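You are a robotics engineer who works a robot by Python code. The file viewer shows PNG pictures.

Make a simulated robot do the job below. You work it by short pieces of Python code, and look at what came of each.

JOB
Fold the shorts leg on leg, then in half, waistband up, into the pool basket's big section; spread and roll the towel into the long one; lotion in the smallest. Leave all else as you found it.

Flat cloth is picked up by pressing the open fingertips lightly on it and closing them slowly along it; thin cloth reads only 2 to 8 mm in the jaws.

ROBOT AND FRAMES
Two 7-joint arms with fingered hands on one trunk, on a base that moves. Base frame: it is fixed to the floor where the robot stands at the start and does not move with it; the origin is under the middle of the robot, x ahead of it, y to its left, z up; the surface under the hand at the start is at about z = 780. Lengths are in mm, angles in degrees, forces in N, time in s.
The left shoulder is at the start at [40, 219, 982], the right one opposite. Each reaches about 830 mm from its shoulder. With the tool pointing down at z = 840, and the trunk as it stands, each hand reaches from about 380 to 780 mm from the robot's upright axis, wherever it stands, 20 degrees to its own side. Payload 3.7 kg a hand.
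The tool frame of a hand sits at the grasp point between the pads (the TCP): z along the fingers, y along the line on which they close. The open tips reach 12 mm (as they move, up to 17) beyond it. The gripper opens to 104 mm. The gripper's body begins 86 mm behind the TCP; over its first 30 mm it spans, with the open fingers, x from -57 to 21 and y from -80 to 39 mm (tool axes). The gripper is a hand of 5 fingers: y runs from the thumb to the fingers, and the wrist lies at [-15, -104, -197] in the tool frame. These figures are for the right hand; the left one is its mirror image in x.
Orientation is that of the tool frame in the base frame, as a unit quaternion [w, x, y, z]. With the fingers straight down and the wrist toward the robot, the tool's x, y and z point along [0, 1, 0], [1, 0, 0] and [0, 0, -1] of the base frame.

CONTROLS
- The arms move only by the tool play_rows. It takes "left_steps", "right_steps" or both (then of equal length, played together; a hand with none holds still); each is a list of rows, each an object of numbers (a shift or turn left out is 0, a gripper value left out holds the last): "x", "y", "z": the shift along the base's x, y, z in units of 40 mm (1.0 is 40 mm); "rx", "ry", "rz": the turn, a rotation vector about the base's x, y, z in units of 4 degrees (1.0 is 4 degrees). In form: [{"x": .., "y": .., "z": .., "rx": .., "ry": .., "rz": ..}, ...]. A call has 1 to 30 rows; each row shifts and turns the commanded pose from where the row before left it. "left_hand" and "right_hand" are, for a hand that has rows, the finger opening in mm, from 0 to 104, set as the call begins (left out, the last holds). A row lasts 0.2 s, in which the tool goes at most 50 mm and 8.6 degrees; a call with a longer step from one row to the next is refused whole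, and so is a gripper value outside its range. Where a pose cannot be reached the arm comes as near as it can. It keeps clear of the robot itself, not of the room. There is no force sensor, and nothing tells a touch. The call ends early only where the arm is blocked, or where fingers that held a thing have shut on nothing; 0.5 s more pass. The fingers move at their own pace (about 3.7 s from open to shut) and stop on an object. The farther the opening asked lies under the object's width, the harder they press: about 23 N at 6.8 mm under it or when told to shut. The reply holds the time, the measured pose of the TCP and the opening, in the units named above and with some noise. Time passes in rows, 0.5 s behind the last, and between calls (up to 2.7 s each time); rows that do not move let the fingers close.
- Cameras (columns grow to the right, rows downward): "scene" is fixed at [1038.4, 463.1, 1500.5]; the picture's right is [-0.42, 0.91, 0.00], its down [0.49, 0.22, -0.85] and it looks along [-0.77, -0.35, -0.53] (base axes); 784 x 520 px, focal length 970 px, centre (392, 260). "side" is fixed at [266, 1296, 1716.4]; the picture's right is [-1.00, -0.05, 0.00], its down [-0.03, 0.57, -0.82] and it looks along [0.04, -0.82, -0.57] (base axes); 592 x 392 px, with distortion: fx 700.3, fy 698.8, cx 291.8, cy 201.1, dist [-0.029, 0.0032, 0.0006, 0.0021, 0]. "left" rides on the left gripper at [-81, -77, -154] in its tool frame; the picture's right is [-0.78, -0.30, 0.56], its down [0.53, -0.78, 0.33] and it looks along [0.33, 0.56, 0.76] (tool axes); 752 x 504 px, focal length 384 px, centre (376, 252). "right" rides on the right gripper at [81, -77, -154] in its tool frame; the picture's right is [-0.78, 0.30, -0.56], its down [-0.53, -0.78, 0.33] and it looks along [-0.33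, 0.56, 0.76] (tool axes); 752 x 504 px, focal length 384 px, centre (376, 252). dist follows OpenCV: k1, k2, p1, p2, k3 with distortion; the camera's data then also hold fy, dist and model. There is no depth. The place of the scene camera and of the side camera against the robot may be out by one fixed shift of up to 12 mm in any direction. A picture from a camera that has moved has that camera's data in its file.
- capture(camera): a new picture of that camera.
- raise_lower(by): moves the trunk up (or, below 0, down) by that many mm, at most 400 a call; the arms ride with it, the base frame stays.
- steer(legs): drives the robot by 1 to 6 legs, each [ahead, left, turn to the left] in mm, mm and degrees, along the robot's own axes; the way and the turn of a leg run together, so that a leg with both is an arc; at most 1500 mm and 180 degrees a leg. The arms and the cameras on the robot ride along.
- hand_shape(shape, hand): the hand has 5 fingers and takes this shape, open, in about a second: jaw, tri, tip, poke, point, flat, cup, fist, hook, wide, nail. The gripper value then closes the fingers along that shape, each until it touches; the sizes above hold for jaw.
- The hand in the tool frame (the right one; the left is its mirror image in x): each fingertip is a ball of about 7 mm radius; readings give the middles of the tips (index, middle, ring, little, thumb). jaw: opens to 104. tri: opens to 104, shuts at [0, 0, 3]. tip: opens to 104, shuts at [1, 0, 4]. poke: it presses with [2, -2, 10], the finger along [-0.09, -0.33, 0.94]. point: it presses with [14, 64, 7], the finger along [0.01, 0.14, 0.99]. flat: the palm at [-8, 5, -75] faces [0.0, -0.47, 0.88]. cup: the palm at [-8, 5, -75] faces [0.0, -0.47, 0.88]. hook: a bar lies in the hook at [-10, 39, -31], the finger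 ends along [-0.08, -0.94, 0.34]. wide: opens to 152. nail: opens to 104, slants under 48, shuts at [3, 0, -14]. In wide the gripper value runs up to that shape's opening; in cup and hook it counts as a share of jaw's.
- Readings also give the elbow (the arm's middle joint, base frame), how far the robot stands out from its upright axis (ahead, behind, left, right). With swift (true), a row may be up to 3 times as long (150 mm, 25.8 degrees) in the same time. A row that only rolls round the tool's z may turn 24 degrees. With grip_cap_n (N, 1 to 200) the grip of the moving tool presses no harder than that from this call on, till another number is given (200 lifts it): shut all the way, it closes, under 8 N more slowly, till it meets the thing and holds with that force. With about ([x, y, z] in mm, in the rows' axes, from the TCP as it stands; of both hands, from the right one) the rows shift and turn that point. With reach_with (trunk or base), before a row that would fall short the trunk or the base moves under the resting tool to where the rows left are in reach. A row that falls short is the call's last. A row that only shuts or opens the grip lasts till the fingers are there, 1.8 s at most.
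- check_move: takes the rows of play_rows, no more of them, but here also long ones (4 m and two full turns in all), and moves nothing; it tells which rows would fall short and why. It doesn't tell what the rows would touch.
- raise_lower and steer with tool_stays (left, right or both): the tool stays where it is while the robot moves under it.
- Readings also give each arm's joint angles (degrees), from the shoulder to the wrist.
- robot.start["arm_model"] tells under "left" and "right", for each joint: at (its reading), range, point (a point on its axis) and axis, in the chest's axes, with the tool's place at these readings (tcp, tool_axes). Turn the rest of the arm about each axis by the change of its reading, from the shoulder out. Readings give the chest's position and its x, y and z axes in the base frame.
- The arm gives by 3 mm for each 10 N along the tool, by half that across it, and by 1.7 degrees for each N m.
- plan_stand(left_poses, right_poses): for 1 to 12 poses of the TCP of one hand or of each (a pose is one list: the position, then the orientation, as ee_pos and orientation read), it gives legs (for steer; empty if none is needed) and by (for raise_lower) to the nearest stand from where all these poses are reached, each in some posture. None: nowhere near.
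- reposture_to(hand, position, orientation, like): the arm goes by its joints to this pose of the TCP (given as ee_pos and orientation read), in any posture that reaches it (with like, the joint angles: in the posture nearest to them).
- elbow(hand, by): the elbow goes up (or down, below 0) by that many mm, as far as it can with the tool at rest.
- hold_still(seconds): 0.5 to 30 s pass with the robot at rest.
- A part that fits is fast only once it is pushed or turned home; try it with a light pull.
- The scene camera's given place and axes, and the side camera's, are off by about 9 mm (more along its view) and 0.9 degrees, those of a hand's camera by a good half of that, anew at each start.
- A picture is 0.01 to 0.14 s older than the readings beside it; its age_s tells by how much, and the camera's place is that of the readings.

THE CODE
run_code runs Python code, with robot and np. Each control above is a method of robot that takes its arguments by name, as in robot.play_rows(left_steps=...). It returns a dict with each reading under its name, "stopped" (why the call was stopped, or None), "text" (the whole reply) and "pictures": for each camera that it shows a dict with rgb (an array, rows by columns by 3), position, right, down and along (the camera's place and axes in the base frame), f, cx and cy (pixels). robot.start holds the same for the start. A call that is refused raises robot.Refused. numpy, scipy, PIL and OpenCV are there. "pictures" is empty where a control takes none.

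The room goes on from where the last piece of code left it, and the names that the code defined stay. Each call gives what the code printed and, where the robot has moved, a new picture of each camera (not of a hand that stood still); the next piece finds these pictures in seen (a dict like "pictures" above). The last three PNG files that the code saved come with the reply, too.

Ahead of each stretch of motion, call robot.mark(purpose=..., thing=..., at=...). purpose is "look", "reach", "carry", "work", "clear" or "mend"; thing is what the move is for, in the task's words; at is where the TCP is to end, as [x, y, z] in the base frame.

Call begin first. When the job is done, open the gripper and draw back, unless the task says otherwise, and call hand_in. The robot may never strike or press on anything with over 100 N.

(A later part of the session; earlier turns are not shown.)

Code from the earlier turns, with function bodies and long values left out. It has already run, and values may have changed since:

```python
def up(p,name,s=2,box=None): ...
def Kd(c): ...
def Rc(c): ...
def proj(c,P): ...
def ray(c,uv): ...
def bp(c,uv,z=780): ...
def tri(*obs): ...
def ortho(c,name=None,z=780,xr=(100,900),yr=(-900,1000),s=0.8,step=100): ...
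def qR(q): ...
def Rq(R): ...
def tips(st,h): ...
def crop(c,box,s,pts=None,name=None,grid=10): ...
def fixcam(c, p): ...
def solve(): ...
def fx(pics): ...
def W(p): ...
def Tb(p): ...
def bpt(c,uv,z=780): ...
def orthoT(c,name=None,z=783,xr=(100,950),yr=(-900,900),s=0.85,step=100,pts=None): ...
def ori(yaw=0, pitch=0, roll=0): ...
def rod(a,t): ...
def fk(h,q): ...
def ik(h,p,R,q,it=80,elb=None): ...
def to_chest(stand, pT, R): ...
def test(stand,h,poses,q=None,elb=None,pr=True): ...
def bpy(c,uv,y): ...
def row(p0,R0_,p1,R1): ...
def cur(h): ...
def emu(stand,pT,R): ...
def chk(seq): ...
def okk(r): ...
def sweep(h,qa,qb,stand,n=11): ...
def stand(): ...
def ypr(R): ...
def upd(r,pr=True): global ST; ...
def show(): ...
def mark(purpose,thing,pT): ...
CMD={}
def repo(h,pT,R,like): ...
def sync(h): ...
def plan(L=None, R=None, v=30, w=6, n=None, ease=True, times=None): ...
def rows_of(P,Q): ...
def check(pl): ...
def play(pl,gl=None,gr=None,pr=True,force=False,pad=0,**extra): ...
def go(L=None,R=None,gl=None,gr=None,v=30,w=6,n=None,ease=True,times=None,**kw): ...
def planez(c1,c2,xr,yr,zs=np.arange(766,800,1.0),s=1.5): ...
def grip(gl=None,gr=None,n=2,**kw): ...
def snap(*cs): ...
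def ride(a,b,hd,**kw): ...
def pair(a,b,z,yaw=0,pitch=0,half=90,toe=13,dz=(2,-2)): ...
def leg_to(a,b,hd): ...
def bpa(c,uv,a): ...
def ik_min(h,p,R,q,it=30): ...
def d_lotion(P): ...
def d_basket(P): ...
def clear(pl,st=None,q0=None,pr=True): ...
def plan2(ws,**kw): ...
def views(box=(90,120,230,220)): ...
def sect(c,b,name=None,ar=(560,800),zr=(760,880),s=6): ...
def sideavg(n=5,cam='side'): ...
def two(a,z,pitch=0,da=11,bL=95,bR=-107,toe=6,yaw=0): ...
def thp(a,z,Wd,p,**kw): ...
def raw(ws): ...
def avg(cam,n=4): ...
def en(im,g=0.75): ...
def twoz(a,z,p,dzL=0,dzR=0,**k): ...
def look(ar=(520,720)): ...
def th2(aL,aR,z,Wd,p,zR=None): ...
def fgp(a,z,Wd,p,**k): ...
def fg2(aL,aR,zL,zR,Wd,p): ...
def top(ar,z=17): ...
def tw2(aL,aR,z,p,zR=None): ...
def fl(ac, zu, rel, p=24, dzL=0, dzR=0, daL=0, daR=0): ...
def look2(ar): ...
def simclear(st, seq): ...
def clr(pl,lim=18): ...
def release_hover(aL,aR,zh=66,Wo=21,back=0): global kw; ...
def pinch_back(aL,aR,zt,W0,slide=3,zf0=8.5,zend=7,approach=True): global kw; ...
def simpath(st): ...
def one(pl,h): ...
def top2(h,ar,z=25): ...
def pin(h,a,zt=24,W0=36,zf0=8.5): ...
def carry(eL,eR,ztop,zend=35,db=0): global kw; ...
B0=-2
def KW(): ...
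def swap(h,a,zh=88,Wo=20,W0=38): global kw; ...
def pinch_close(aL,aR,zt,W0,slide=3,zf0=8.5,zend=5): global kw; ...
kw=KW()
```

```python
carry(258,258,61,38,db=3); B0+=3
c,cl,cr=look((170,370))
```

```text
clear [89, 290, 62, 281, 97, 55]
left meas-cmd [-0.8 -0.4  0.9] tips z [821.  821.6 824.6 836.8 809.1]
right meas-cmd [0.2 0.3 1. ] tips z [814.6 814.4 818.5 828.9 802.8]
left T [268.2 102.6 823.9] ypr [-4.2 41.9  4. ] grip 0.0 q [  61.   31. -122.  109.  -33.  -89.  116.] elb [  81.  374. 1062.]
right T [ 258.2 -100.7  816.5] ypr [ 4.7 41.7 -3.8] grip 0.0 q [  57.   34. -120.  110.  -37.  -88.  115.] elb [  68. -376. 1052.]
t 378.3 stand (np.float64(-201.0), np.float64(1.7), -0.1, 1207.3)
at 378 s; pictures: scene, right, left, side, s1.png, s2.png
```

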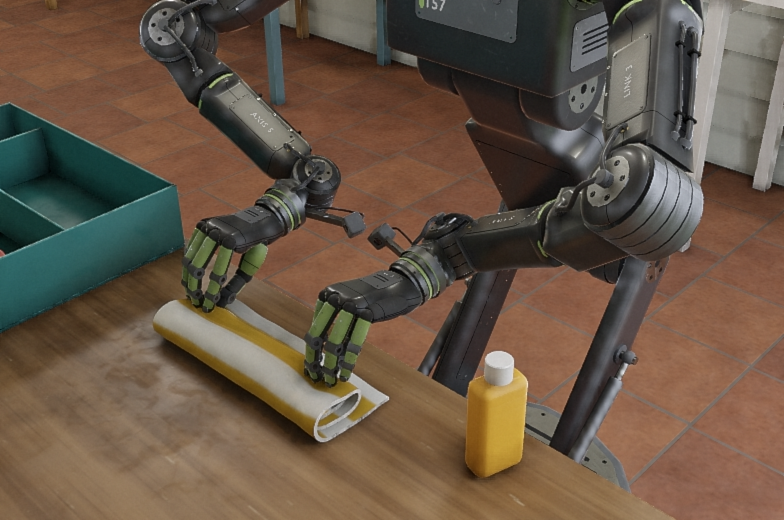

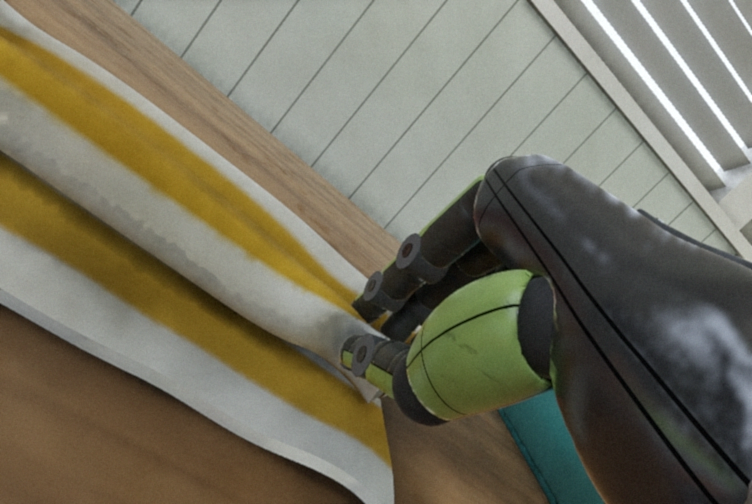

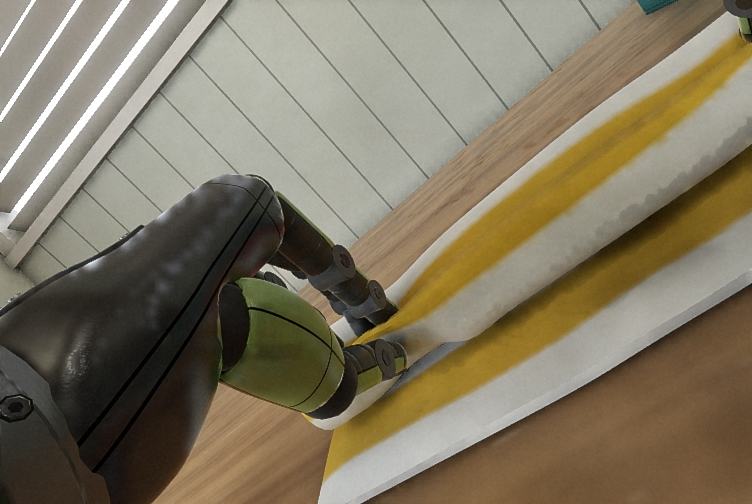

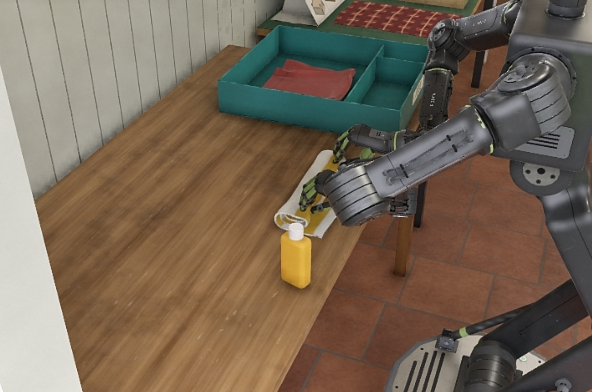

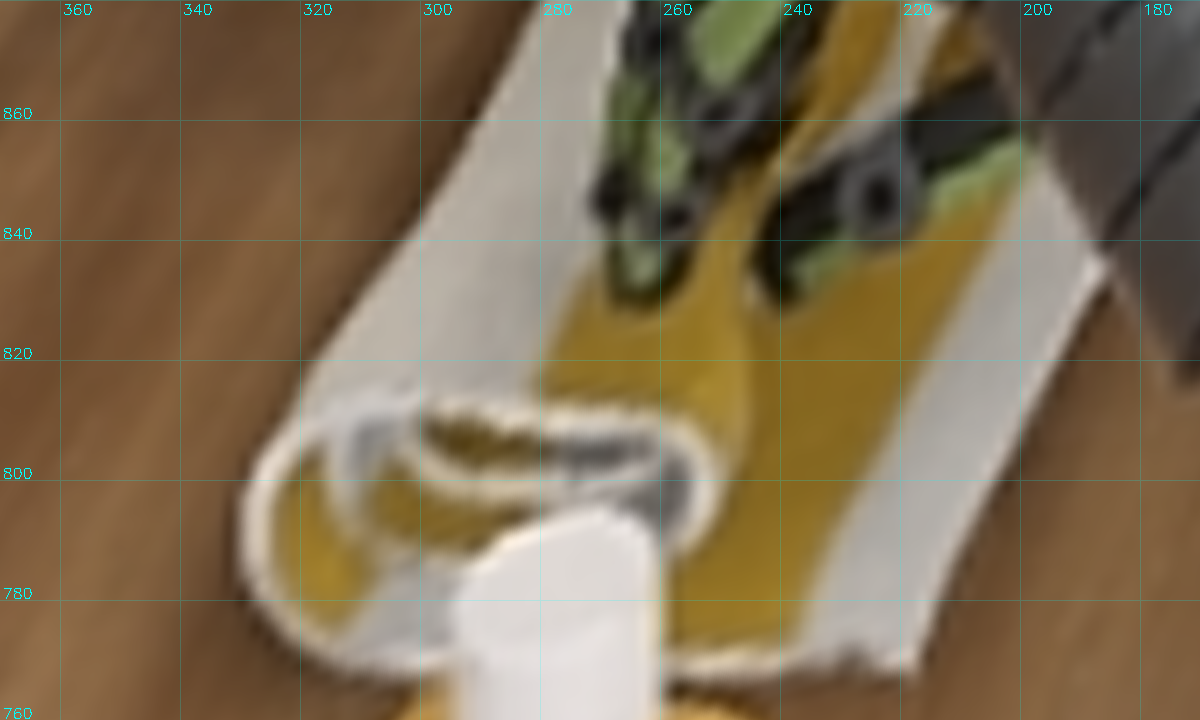

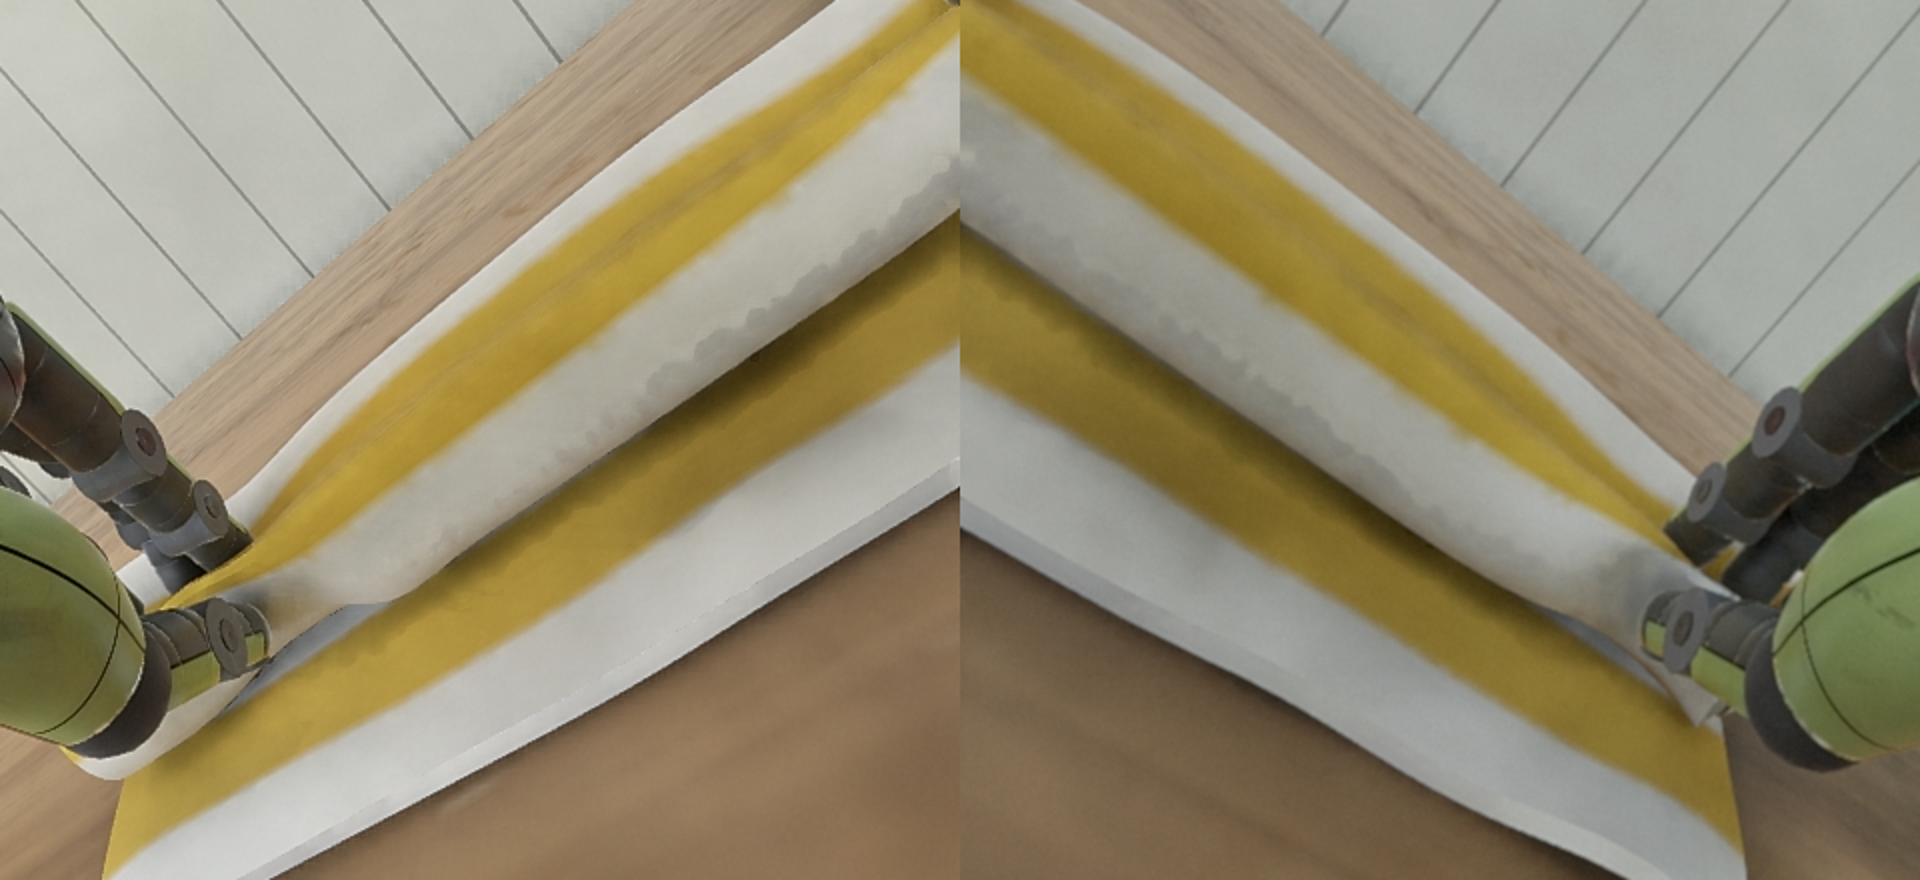

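```python
swap('left',282)
top2('left',(180,360),28)
```

```text
clear [89, 294, 62]
left meas-cmd [-0.4 -0.3  0.2] tips z [857.4 857.9 859.7 870.5 875.2]
left T [319.4 101.7 869.2] ypr [ -5.9 -17.1  -1.6] grip 35.9 q [  85.   29. -105.   90.   68.  -61.   63.] elb [ 126.  362. 1178.]
right T [ 258.  -101.2  816.2] ypr [ 4.7 41.7 -3.9] grip 0.0 q [  58.   33. -121.  110.  -36.  -88.  116.] elb [  70. -375. 1053.]
t 384.3 stand (np.float64(-201.1), np.float64(1.7), -0.1, 1206.5)
at 384 s; pictures: scene, left, side, s1.png, s3.png
```

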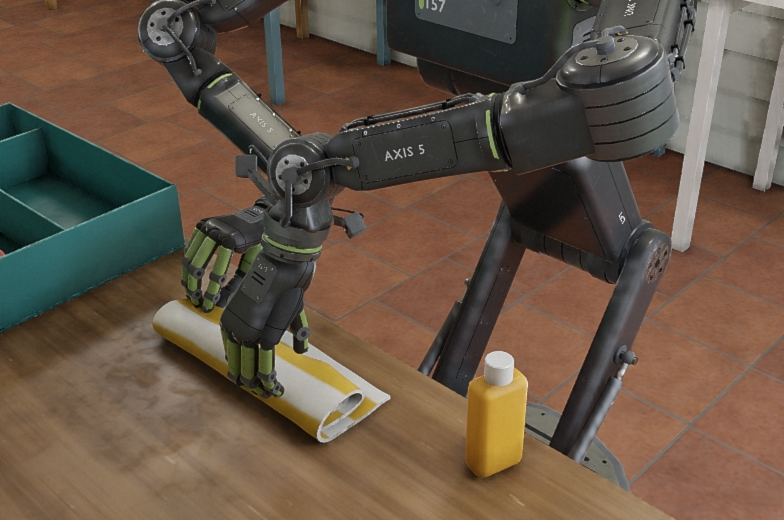

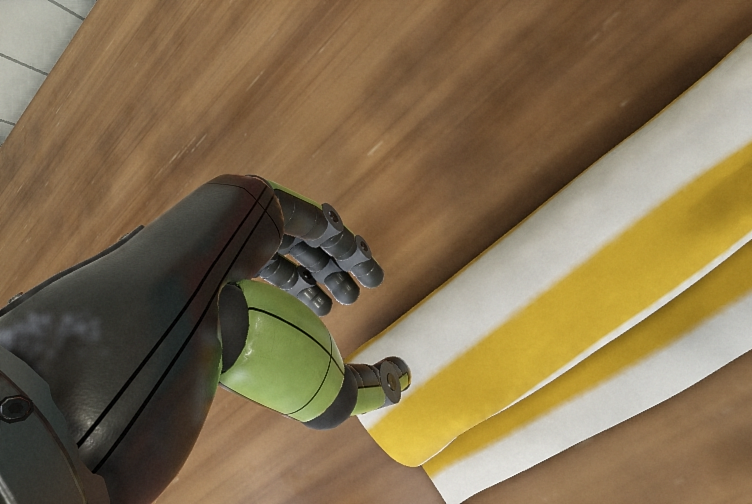

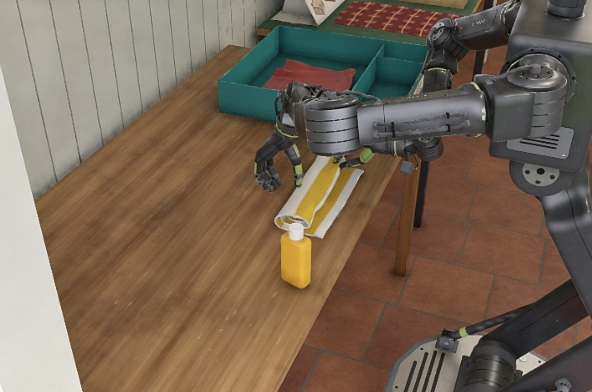

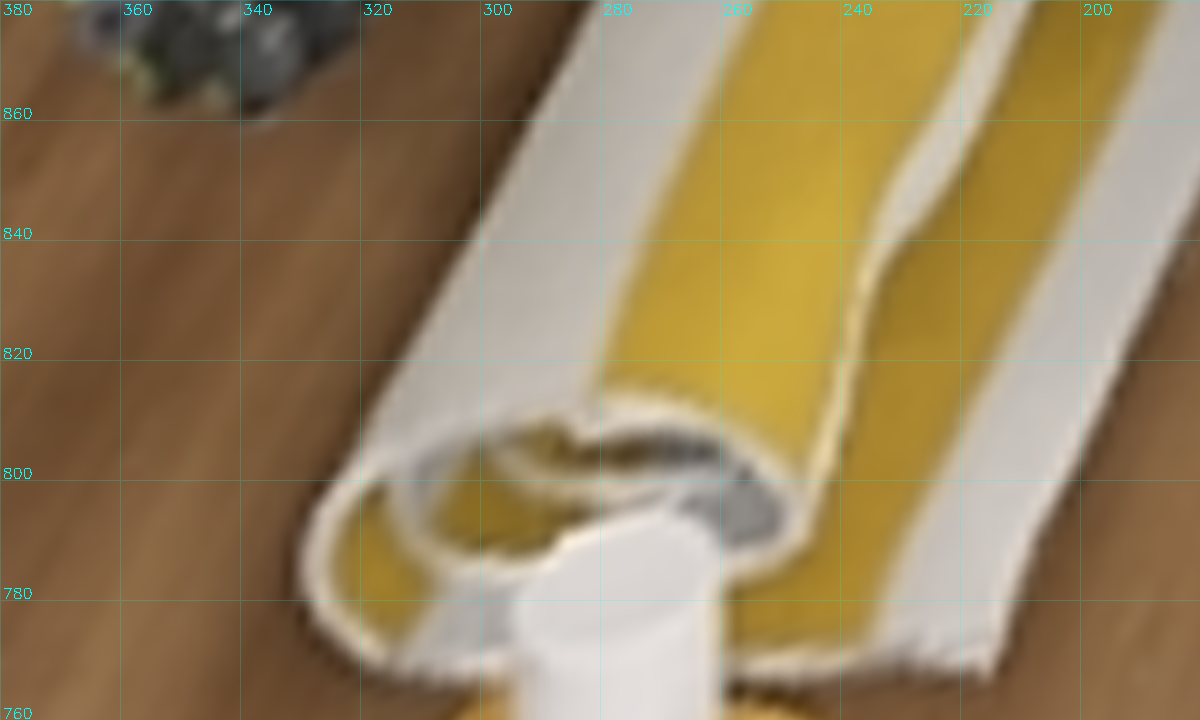

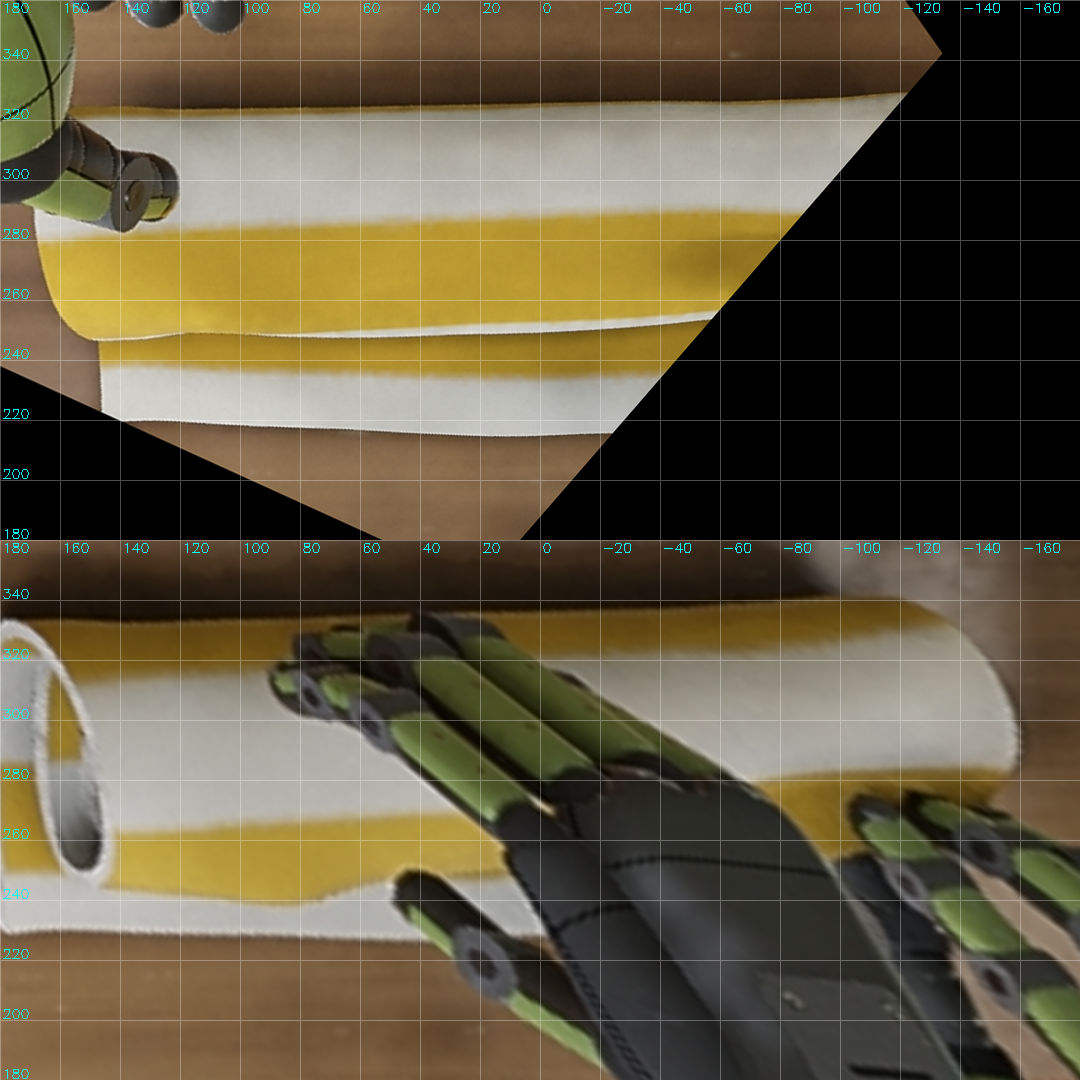

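```python
pin('left',279,zt=25,W0=38)
swap('right',289)
top2('right',(180,360),28)
```

```text
clear [292, 97, 55]
right meas-cmd [-0.   0.5  0.1] tips z [849.7 849.9 852.9 863.7 866.5]
left T [316.  100.9 807.7] ypr [ -5.8 -18.2  -1.6] grip 37.4 q [  79.   27. -107.   84.   64.  -56.   63.] elb [ 126.  349. 1145.]
right T [315.7 -99.5 861.6] ypr [  5.8 -16.9   1.8] grip 36.6 q [  84.   31. -104.   91.   66.  -61.   63.] elb [ 122. -361. 1172.]
t 392.2 stand (np.float64(-201.1), np.float64(1.7), -0.1, 1207.4)
at 393 s; pictures: scene, right, left, side, s1.png, s3.png
```

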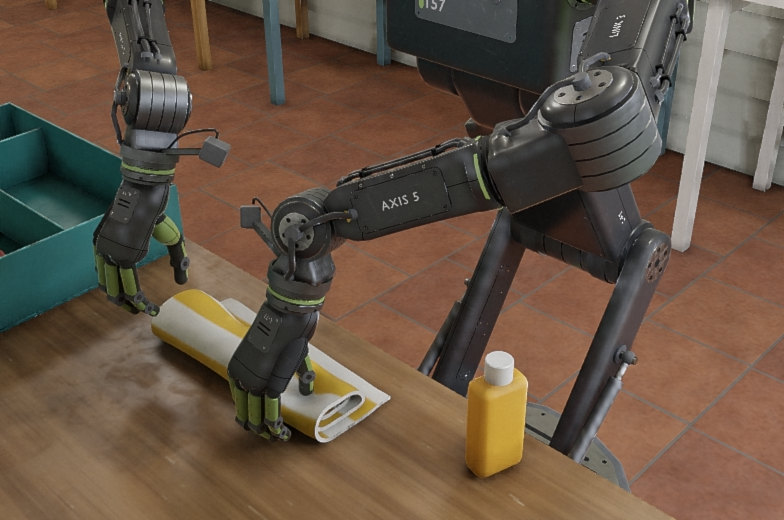

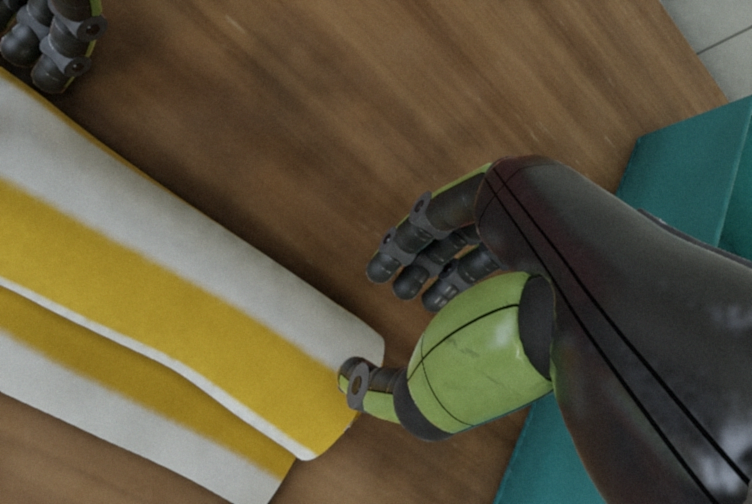

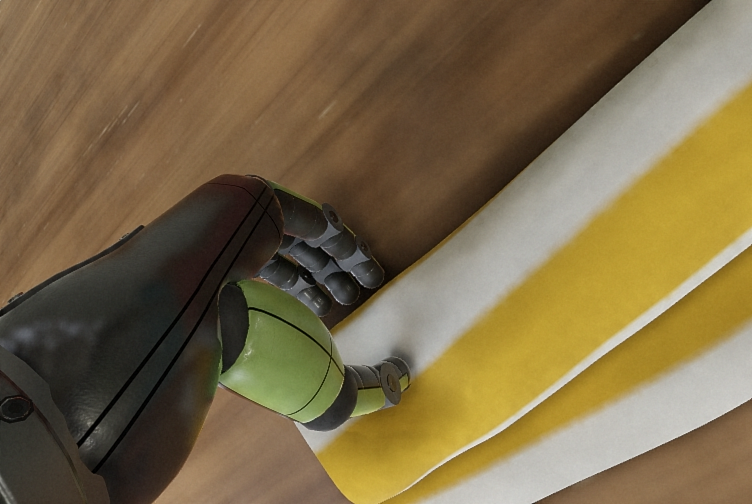

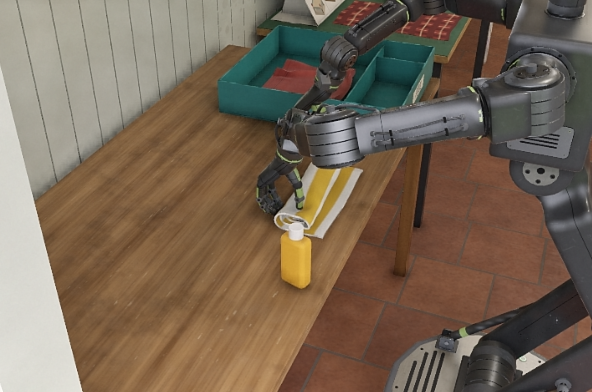

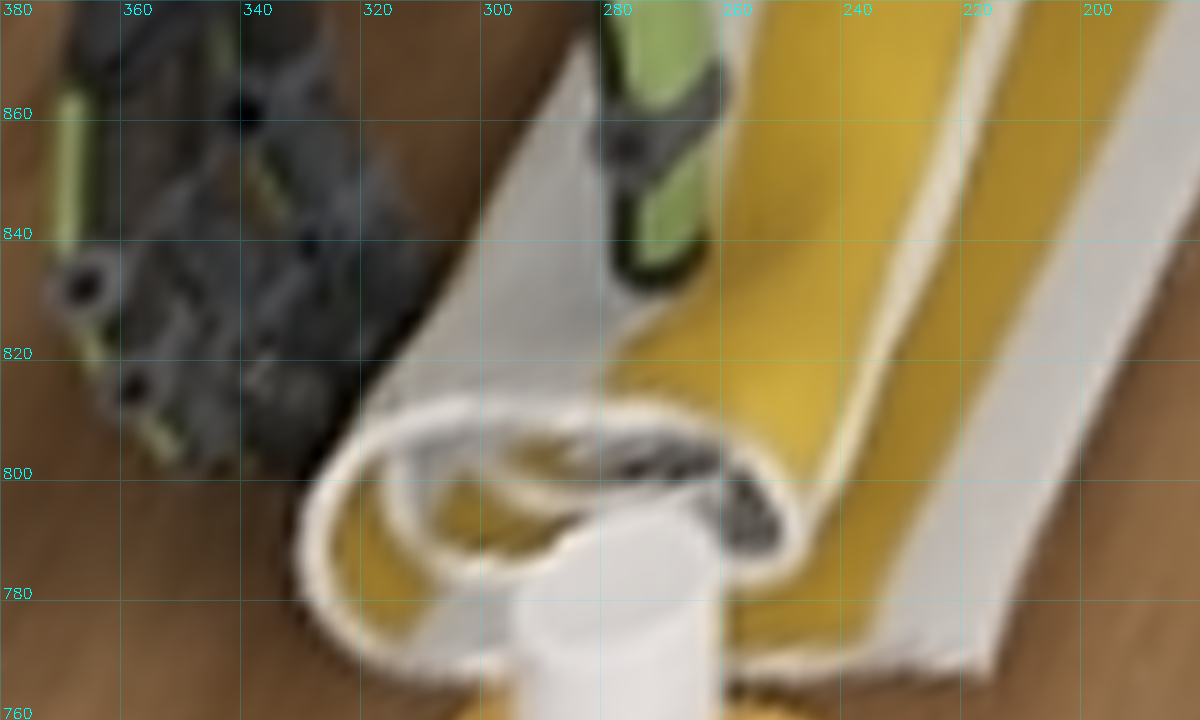

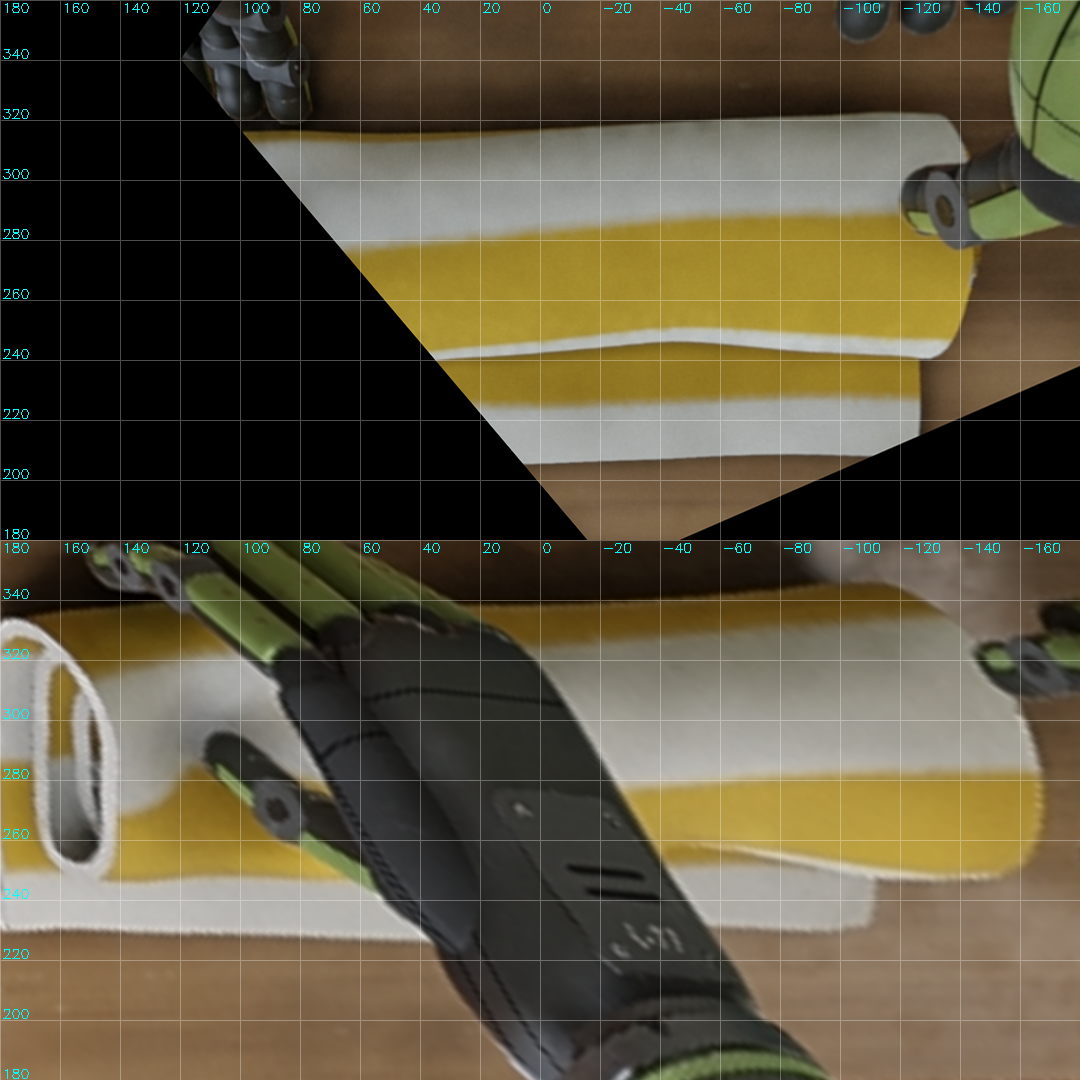

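```python
pin('right',289,zt=25,W0=38)
pinch_close(279,289,25,38,slide=2)
c,cl,cr=look((170,370))
def carry_plan(eL,eR,ztop,zend=35,db=0):
    global kw
    sL,sR=CMD['left'][0][0]-11,CMD['right'][0][0]; z0=CMD['right'][0][2]-777.5
    b0=(CMD['left'][0][1]+CMD['right'][0][1])/2
    ws=[]
    for u,z,p in [(0.12,z0+0.65*(ztop-z0),19),(0.33,ztop,27),(0.6,ztop-1,35),(0.83,zend+0.6*(ztop-zend),40),(1,zend,42)]:
        kw=dict(bL=b0+102+db*u,bR=b0-102+db*u)
        ws.append(tw2(sL+u*(eL-sL),sR+u*(eR-sR),z,p))
    return plan2(ws,v=10)
pl=carry_plan(190,193,61,38,1)
print(check(pl)); clear(pl)
```

```text
left meas-cmd [-0.9 -1.2  0.8] tips z [817.3 817.5 821.8 833.5 817. ]
right meas-cmd [0.3 0.9 1.7] tips z [810.8 810.9 814.8 826.5 809.9]
left T [298.1 100.8 821. ] ypr [-6.3  8.8  1. ] grip 0.4 q [  73.   34. -110.  107.   16.  -64.   96.] elb [ 101.  387. 1122.]
right T [298.3 -99.1 814.4] ypr [ 5.8  9.  -0.7] grip 0.7 q [  71.   36. -108.  107.   14.  -63.   95.] elb [  93. -384. 1113.]
t 396.7 stand (np.float64(-201.1), np.float64(1.7), -0.1, 1207.3)
(True, 'every row is in reach')
left {'lotion': 101, 'basket': 297, 'table': 62} end elbow [  52.  383. 1038.] q [  53.   34. -122.  117.  -42.  -96.  112.]
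right {'lotion': 279, 'basket': 115, 'table': 55} end elbow [  42. -382. 1026.] q [  51.   34. -121.  116.  -43.  -96.  111.]
at 397 s; pictures: scene, right, left, side, s1.png, s2.png
```

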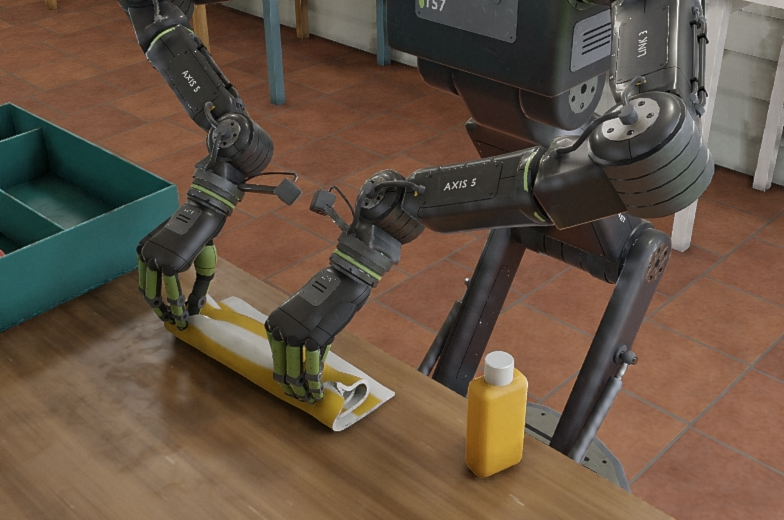

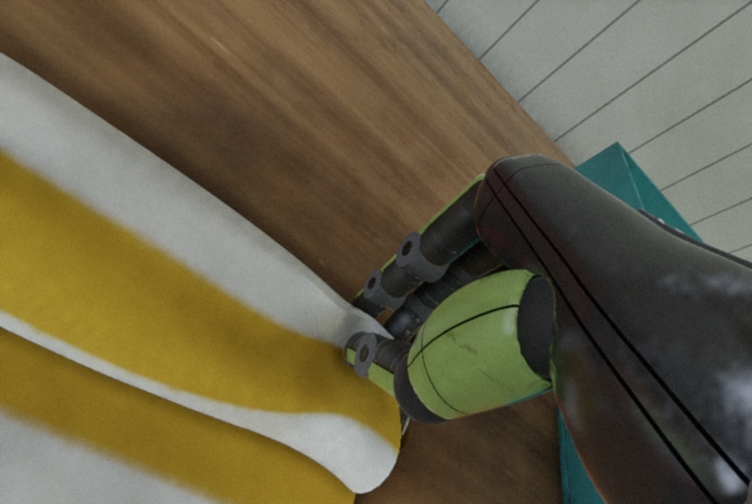

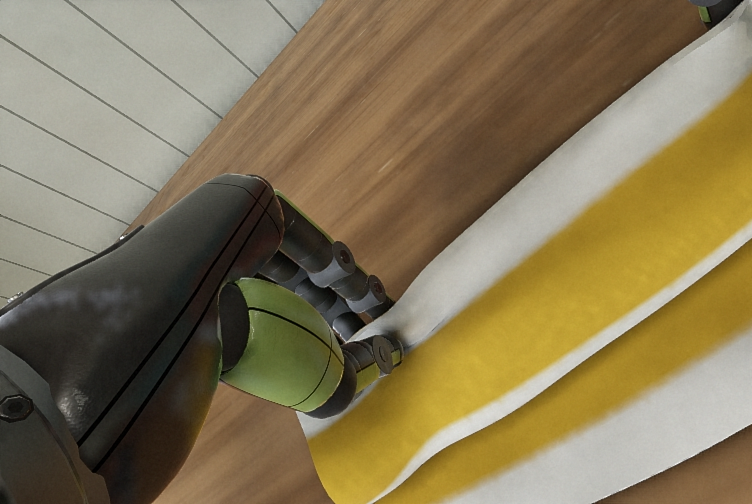

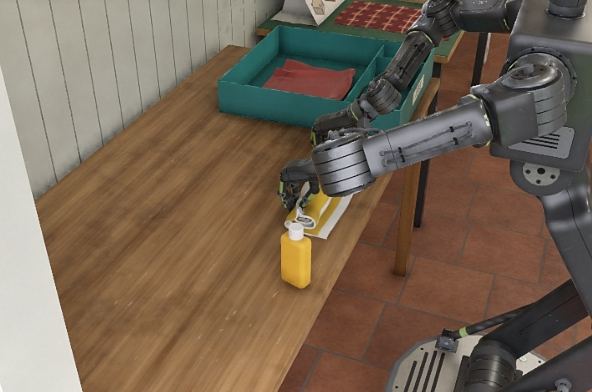

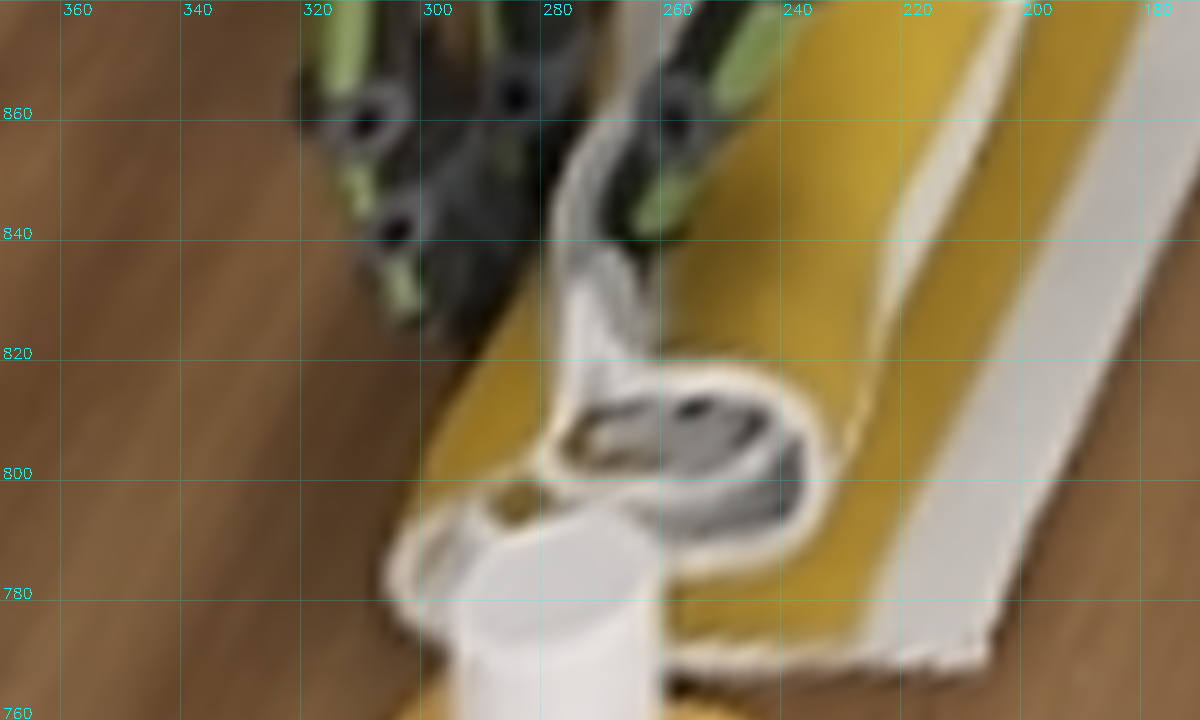

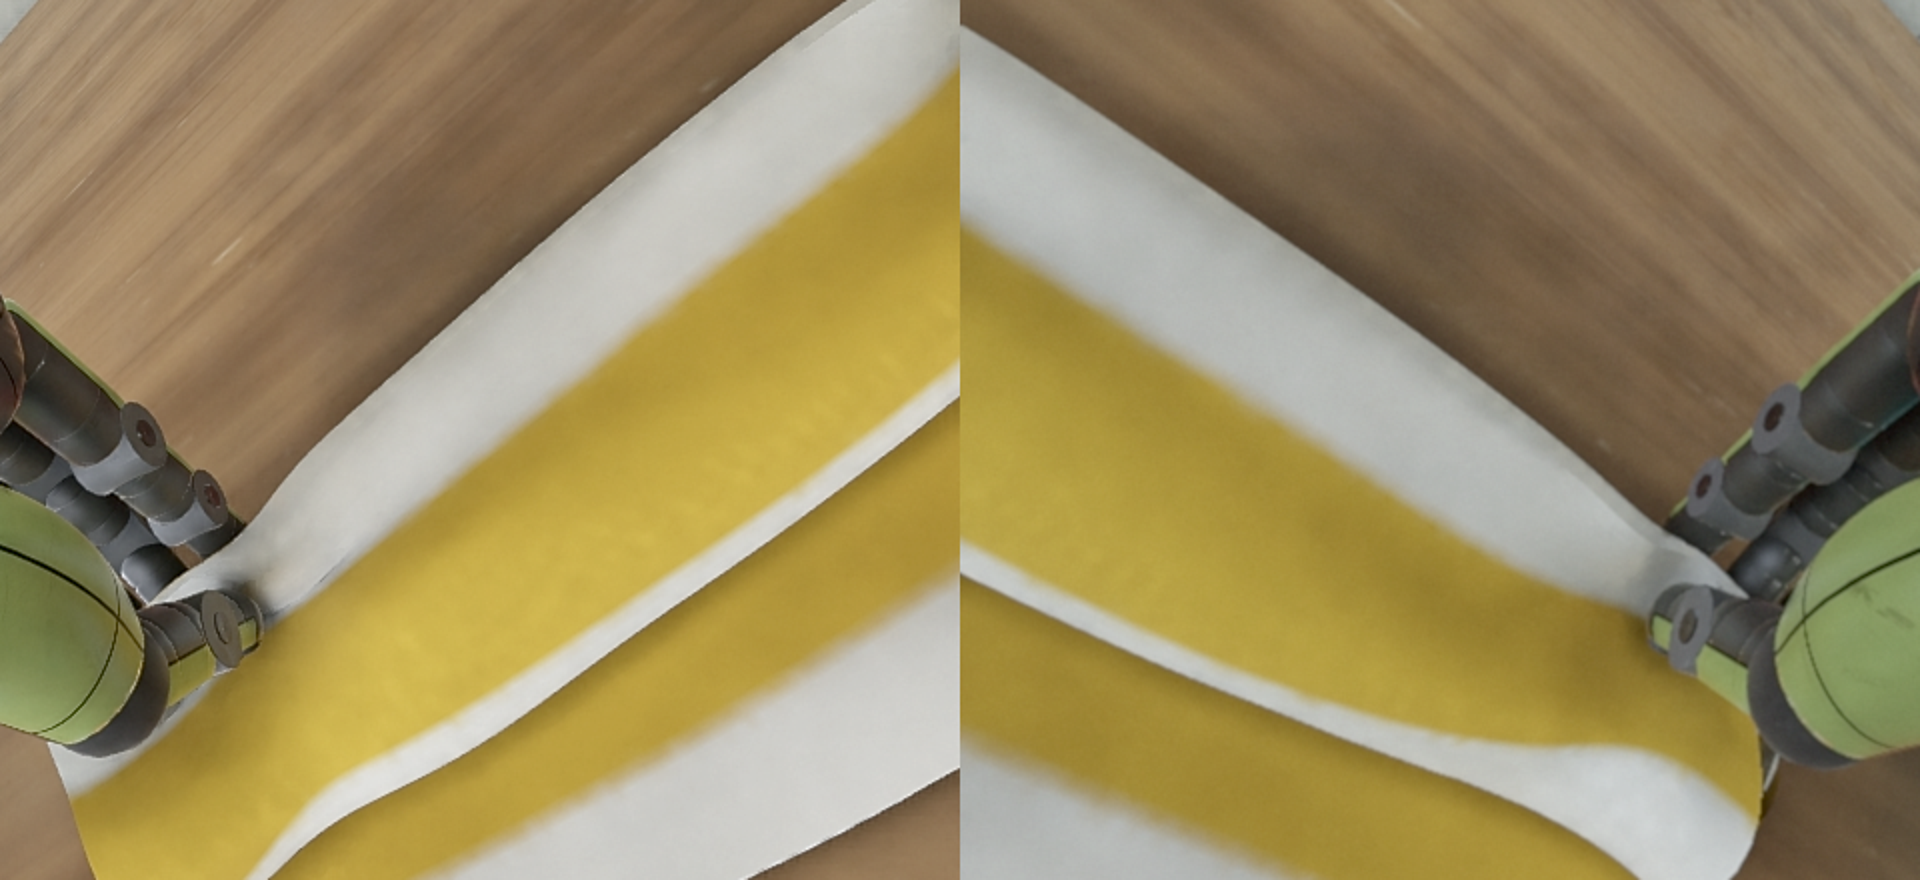

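```python
carry(186,189,61,38,db=1); B0+=1
c,cl,cr=look((130,330))
```

```text
clear [101, 297, 62, 279, 114, 55]
left meas-cmd [-1.  -0.9  1.2] tips z [823.6 821.8 826.7 837.2 813.3]
right meas-cmd [-0.   0.5  0.5] tips z [814.6 814.4 817.3 827.7 805. ]
left T [196.  103.1 824.2] ypr [-4.5 42.1  4.1] grip 0.0 q [  48.   35. -117.  118.  -45.  -95.  108.] elb [  37.  391. 1022.]
right T [189.  -99.5 816. ] ypr [ 4.6 42.1 -3.7] grip 0.0 q [  48.   36. -119.  117.  -46.  -95.  110.] elb [  34. -386. 1021.]
t 401.1 stand (np.float64(-201.1), np.float64(1.7), -0.1, 1207.0)
at 401 s; pictures: scene, right, left, side, s1.png, s2.png
```

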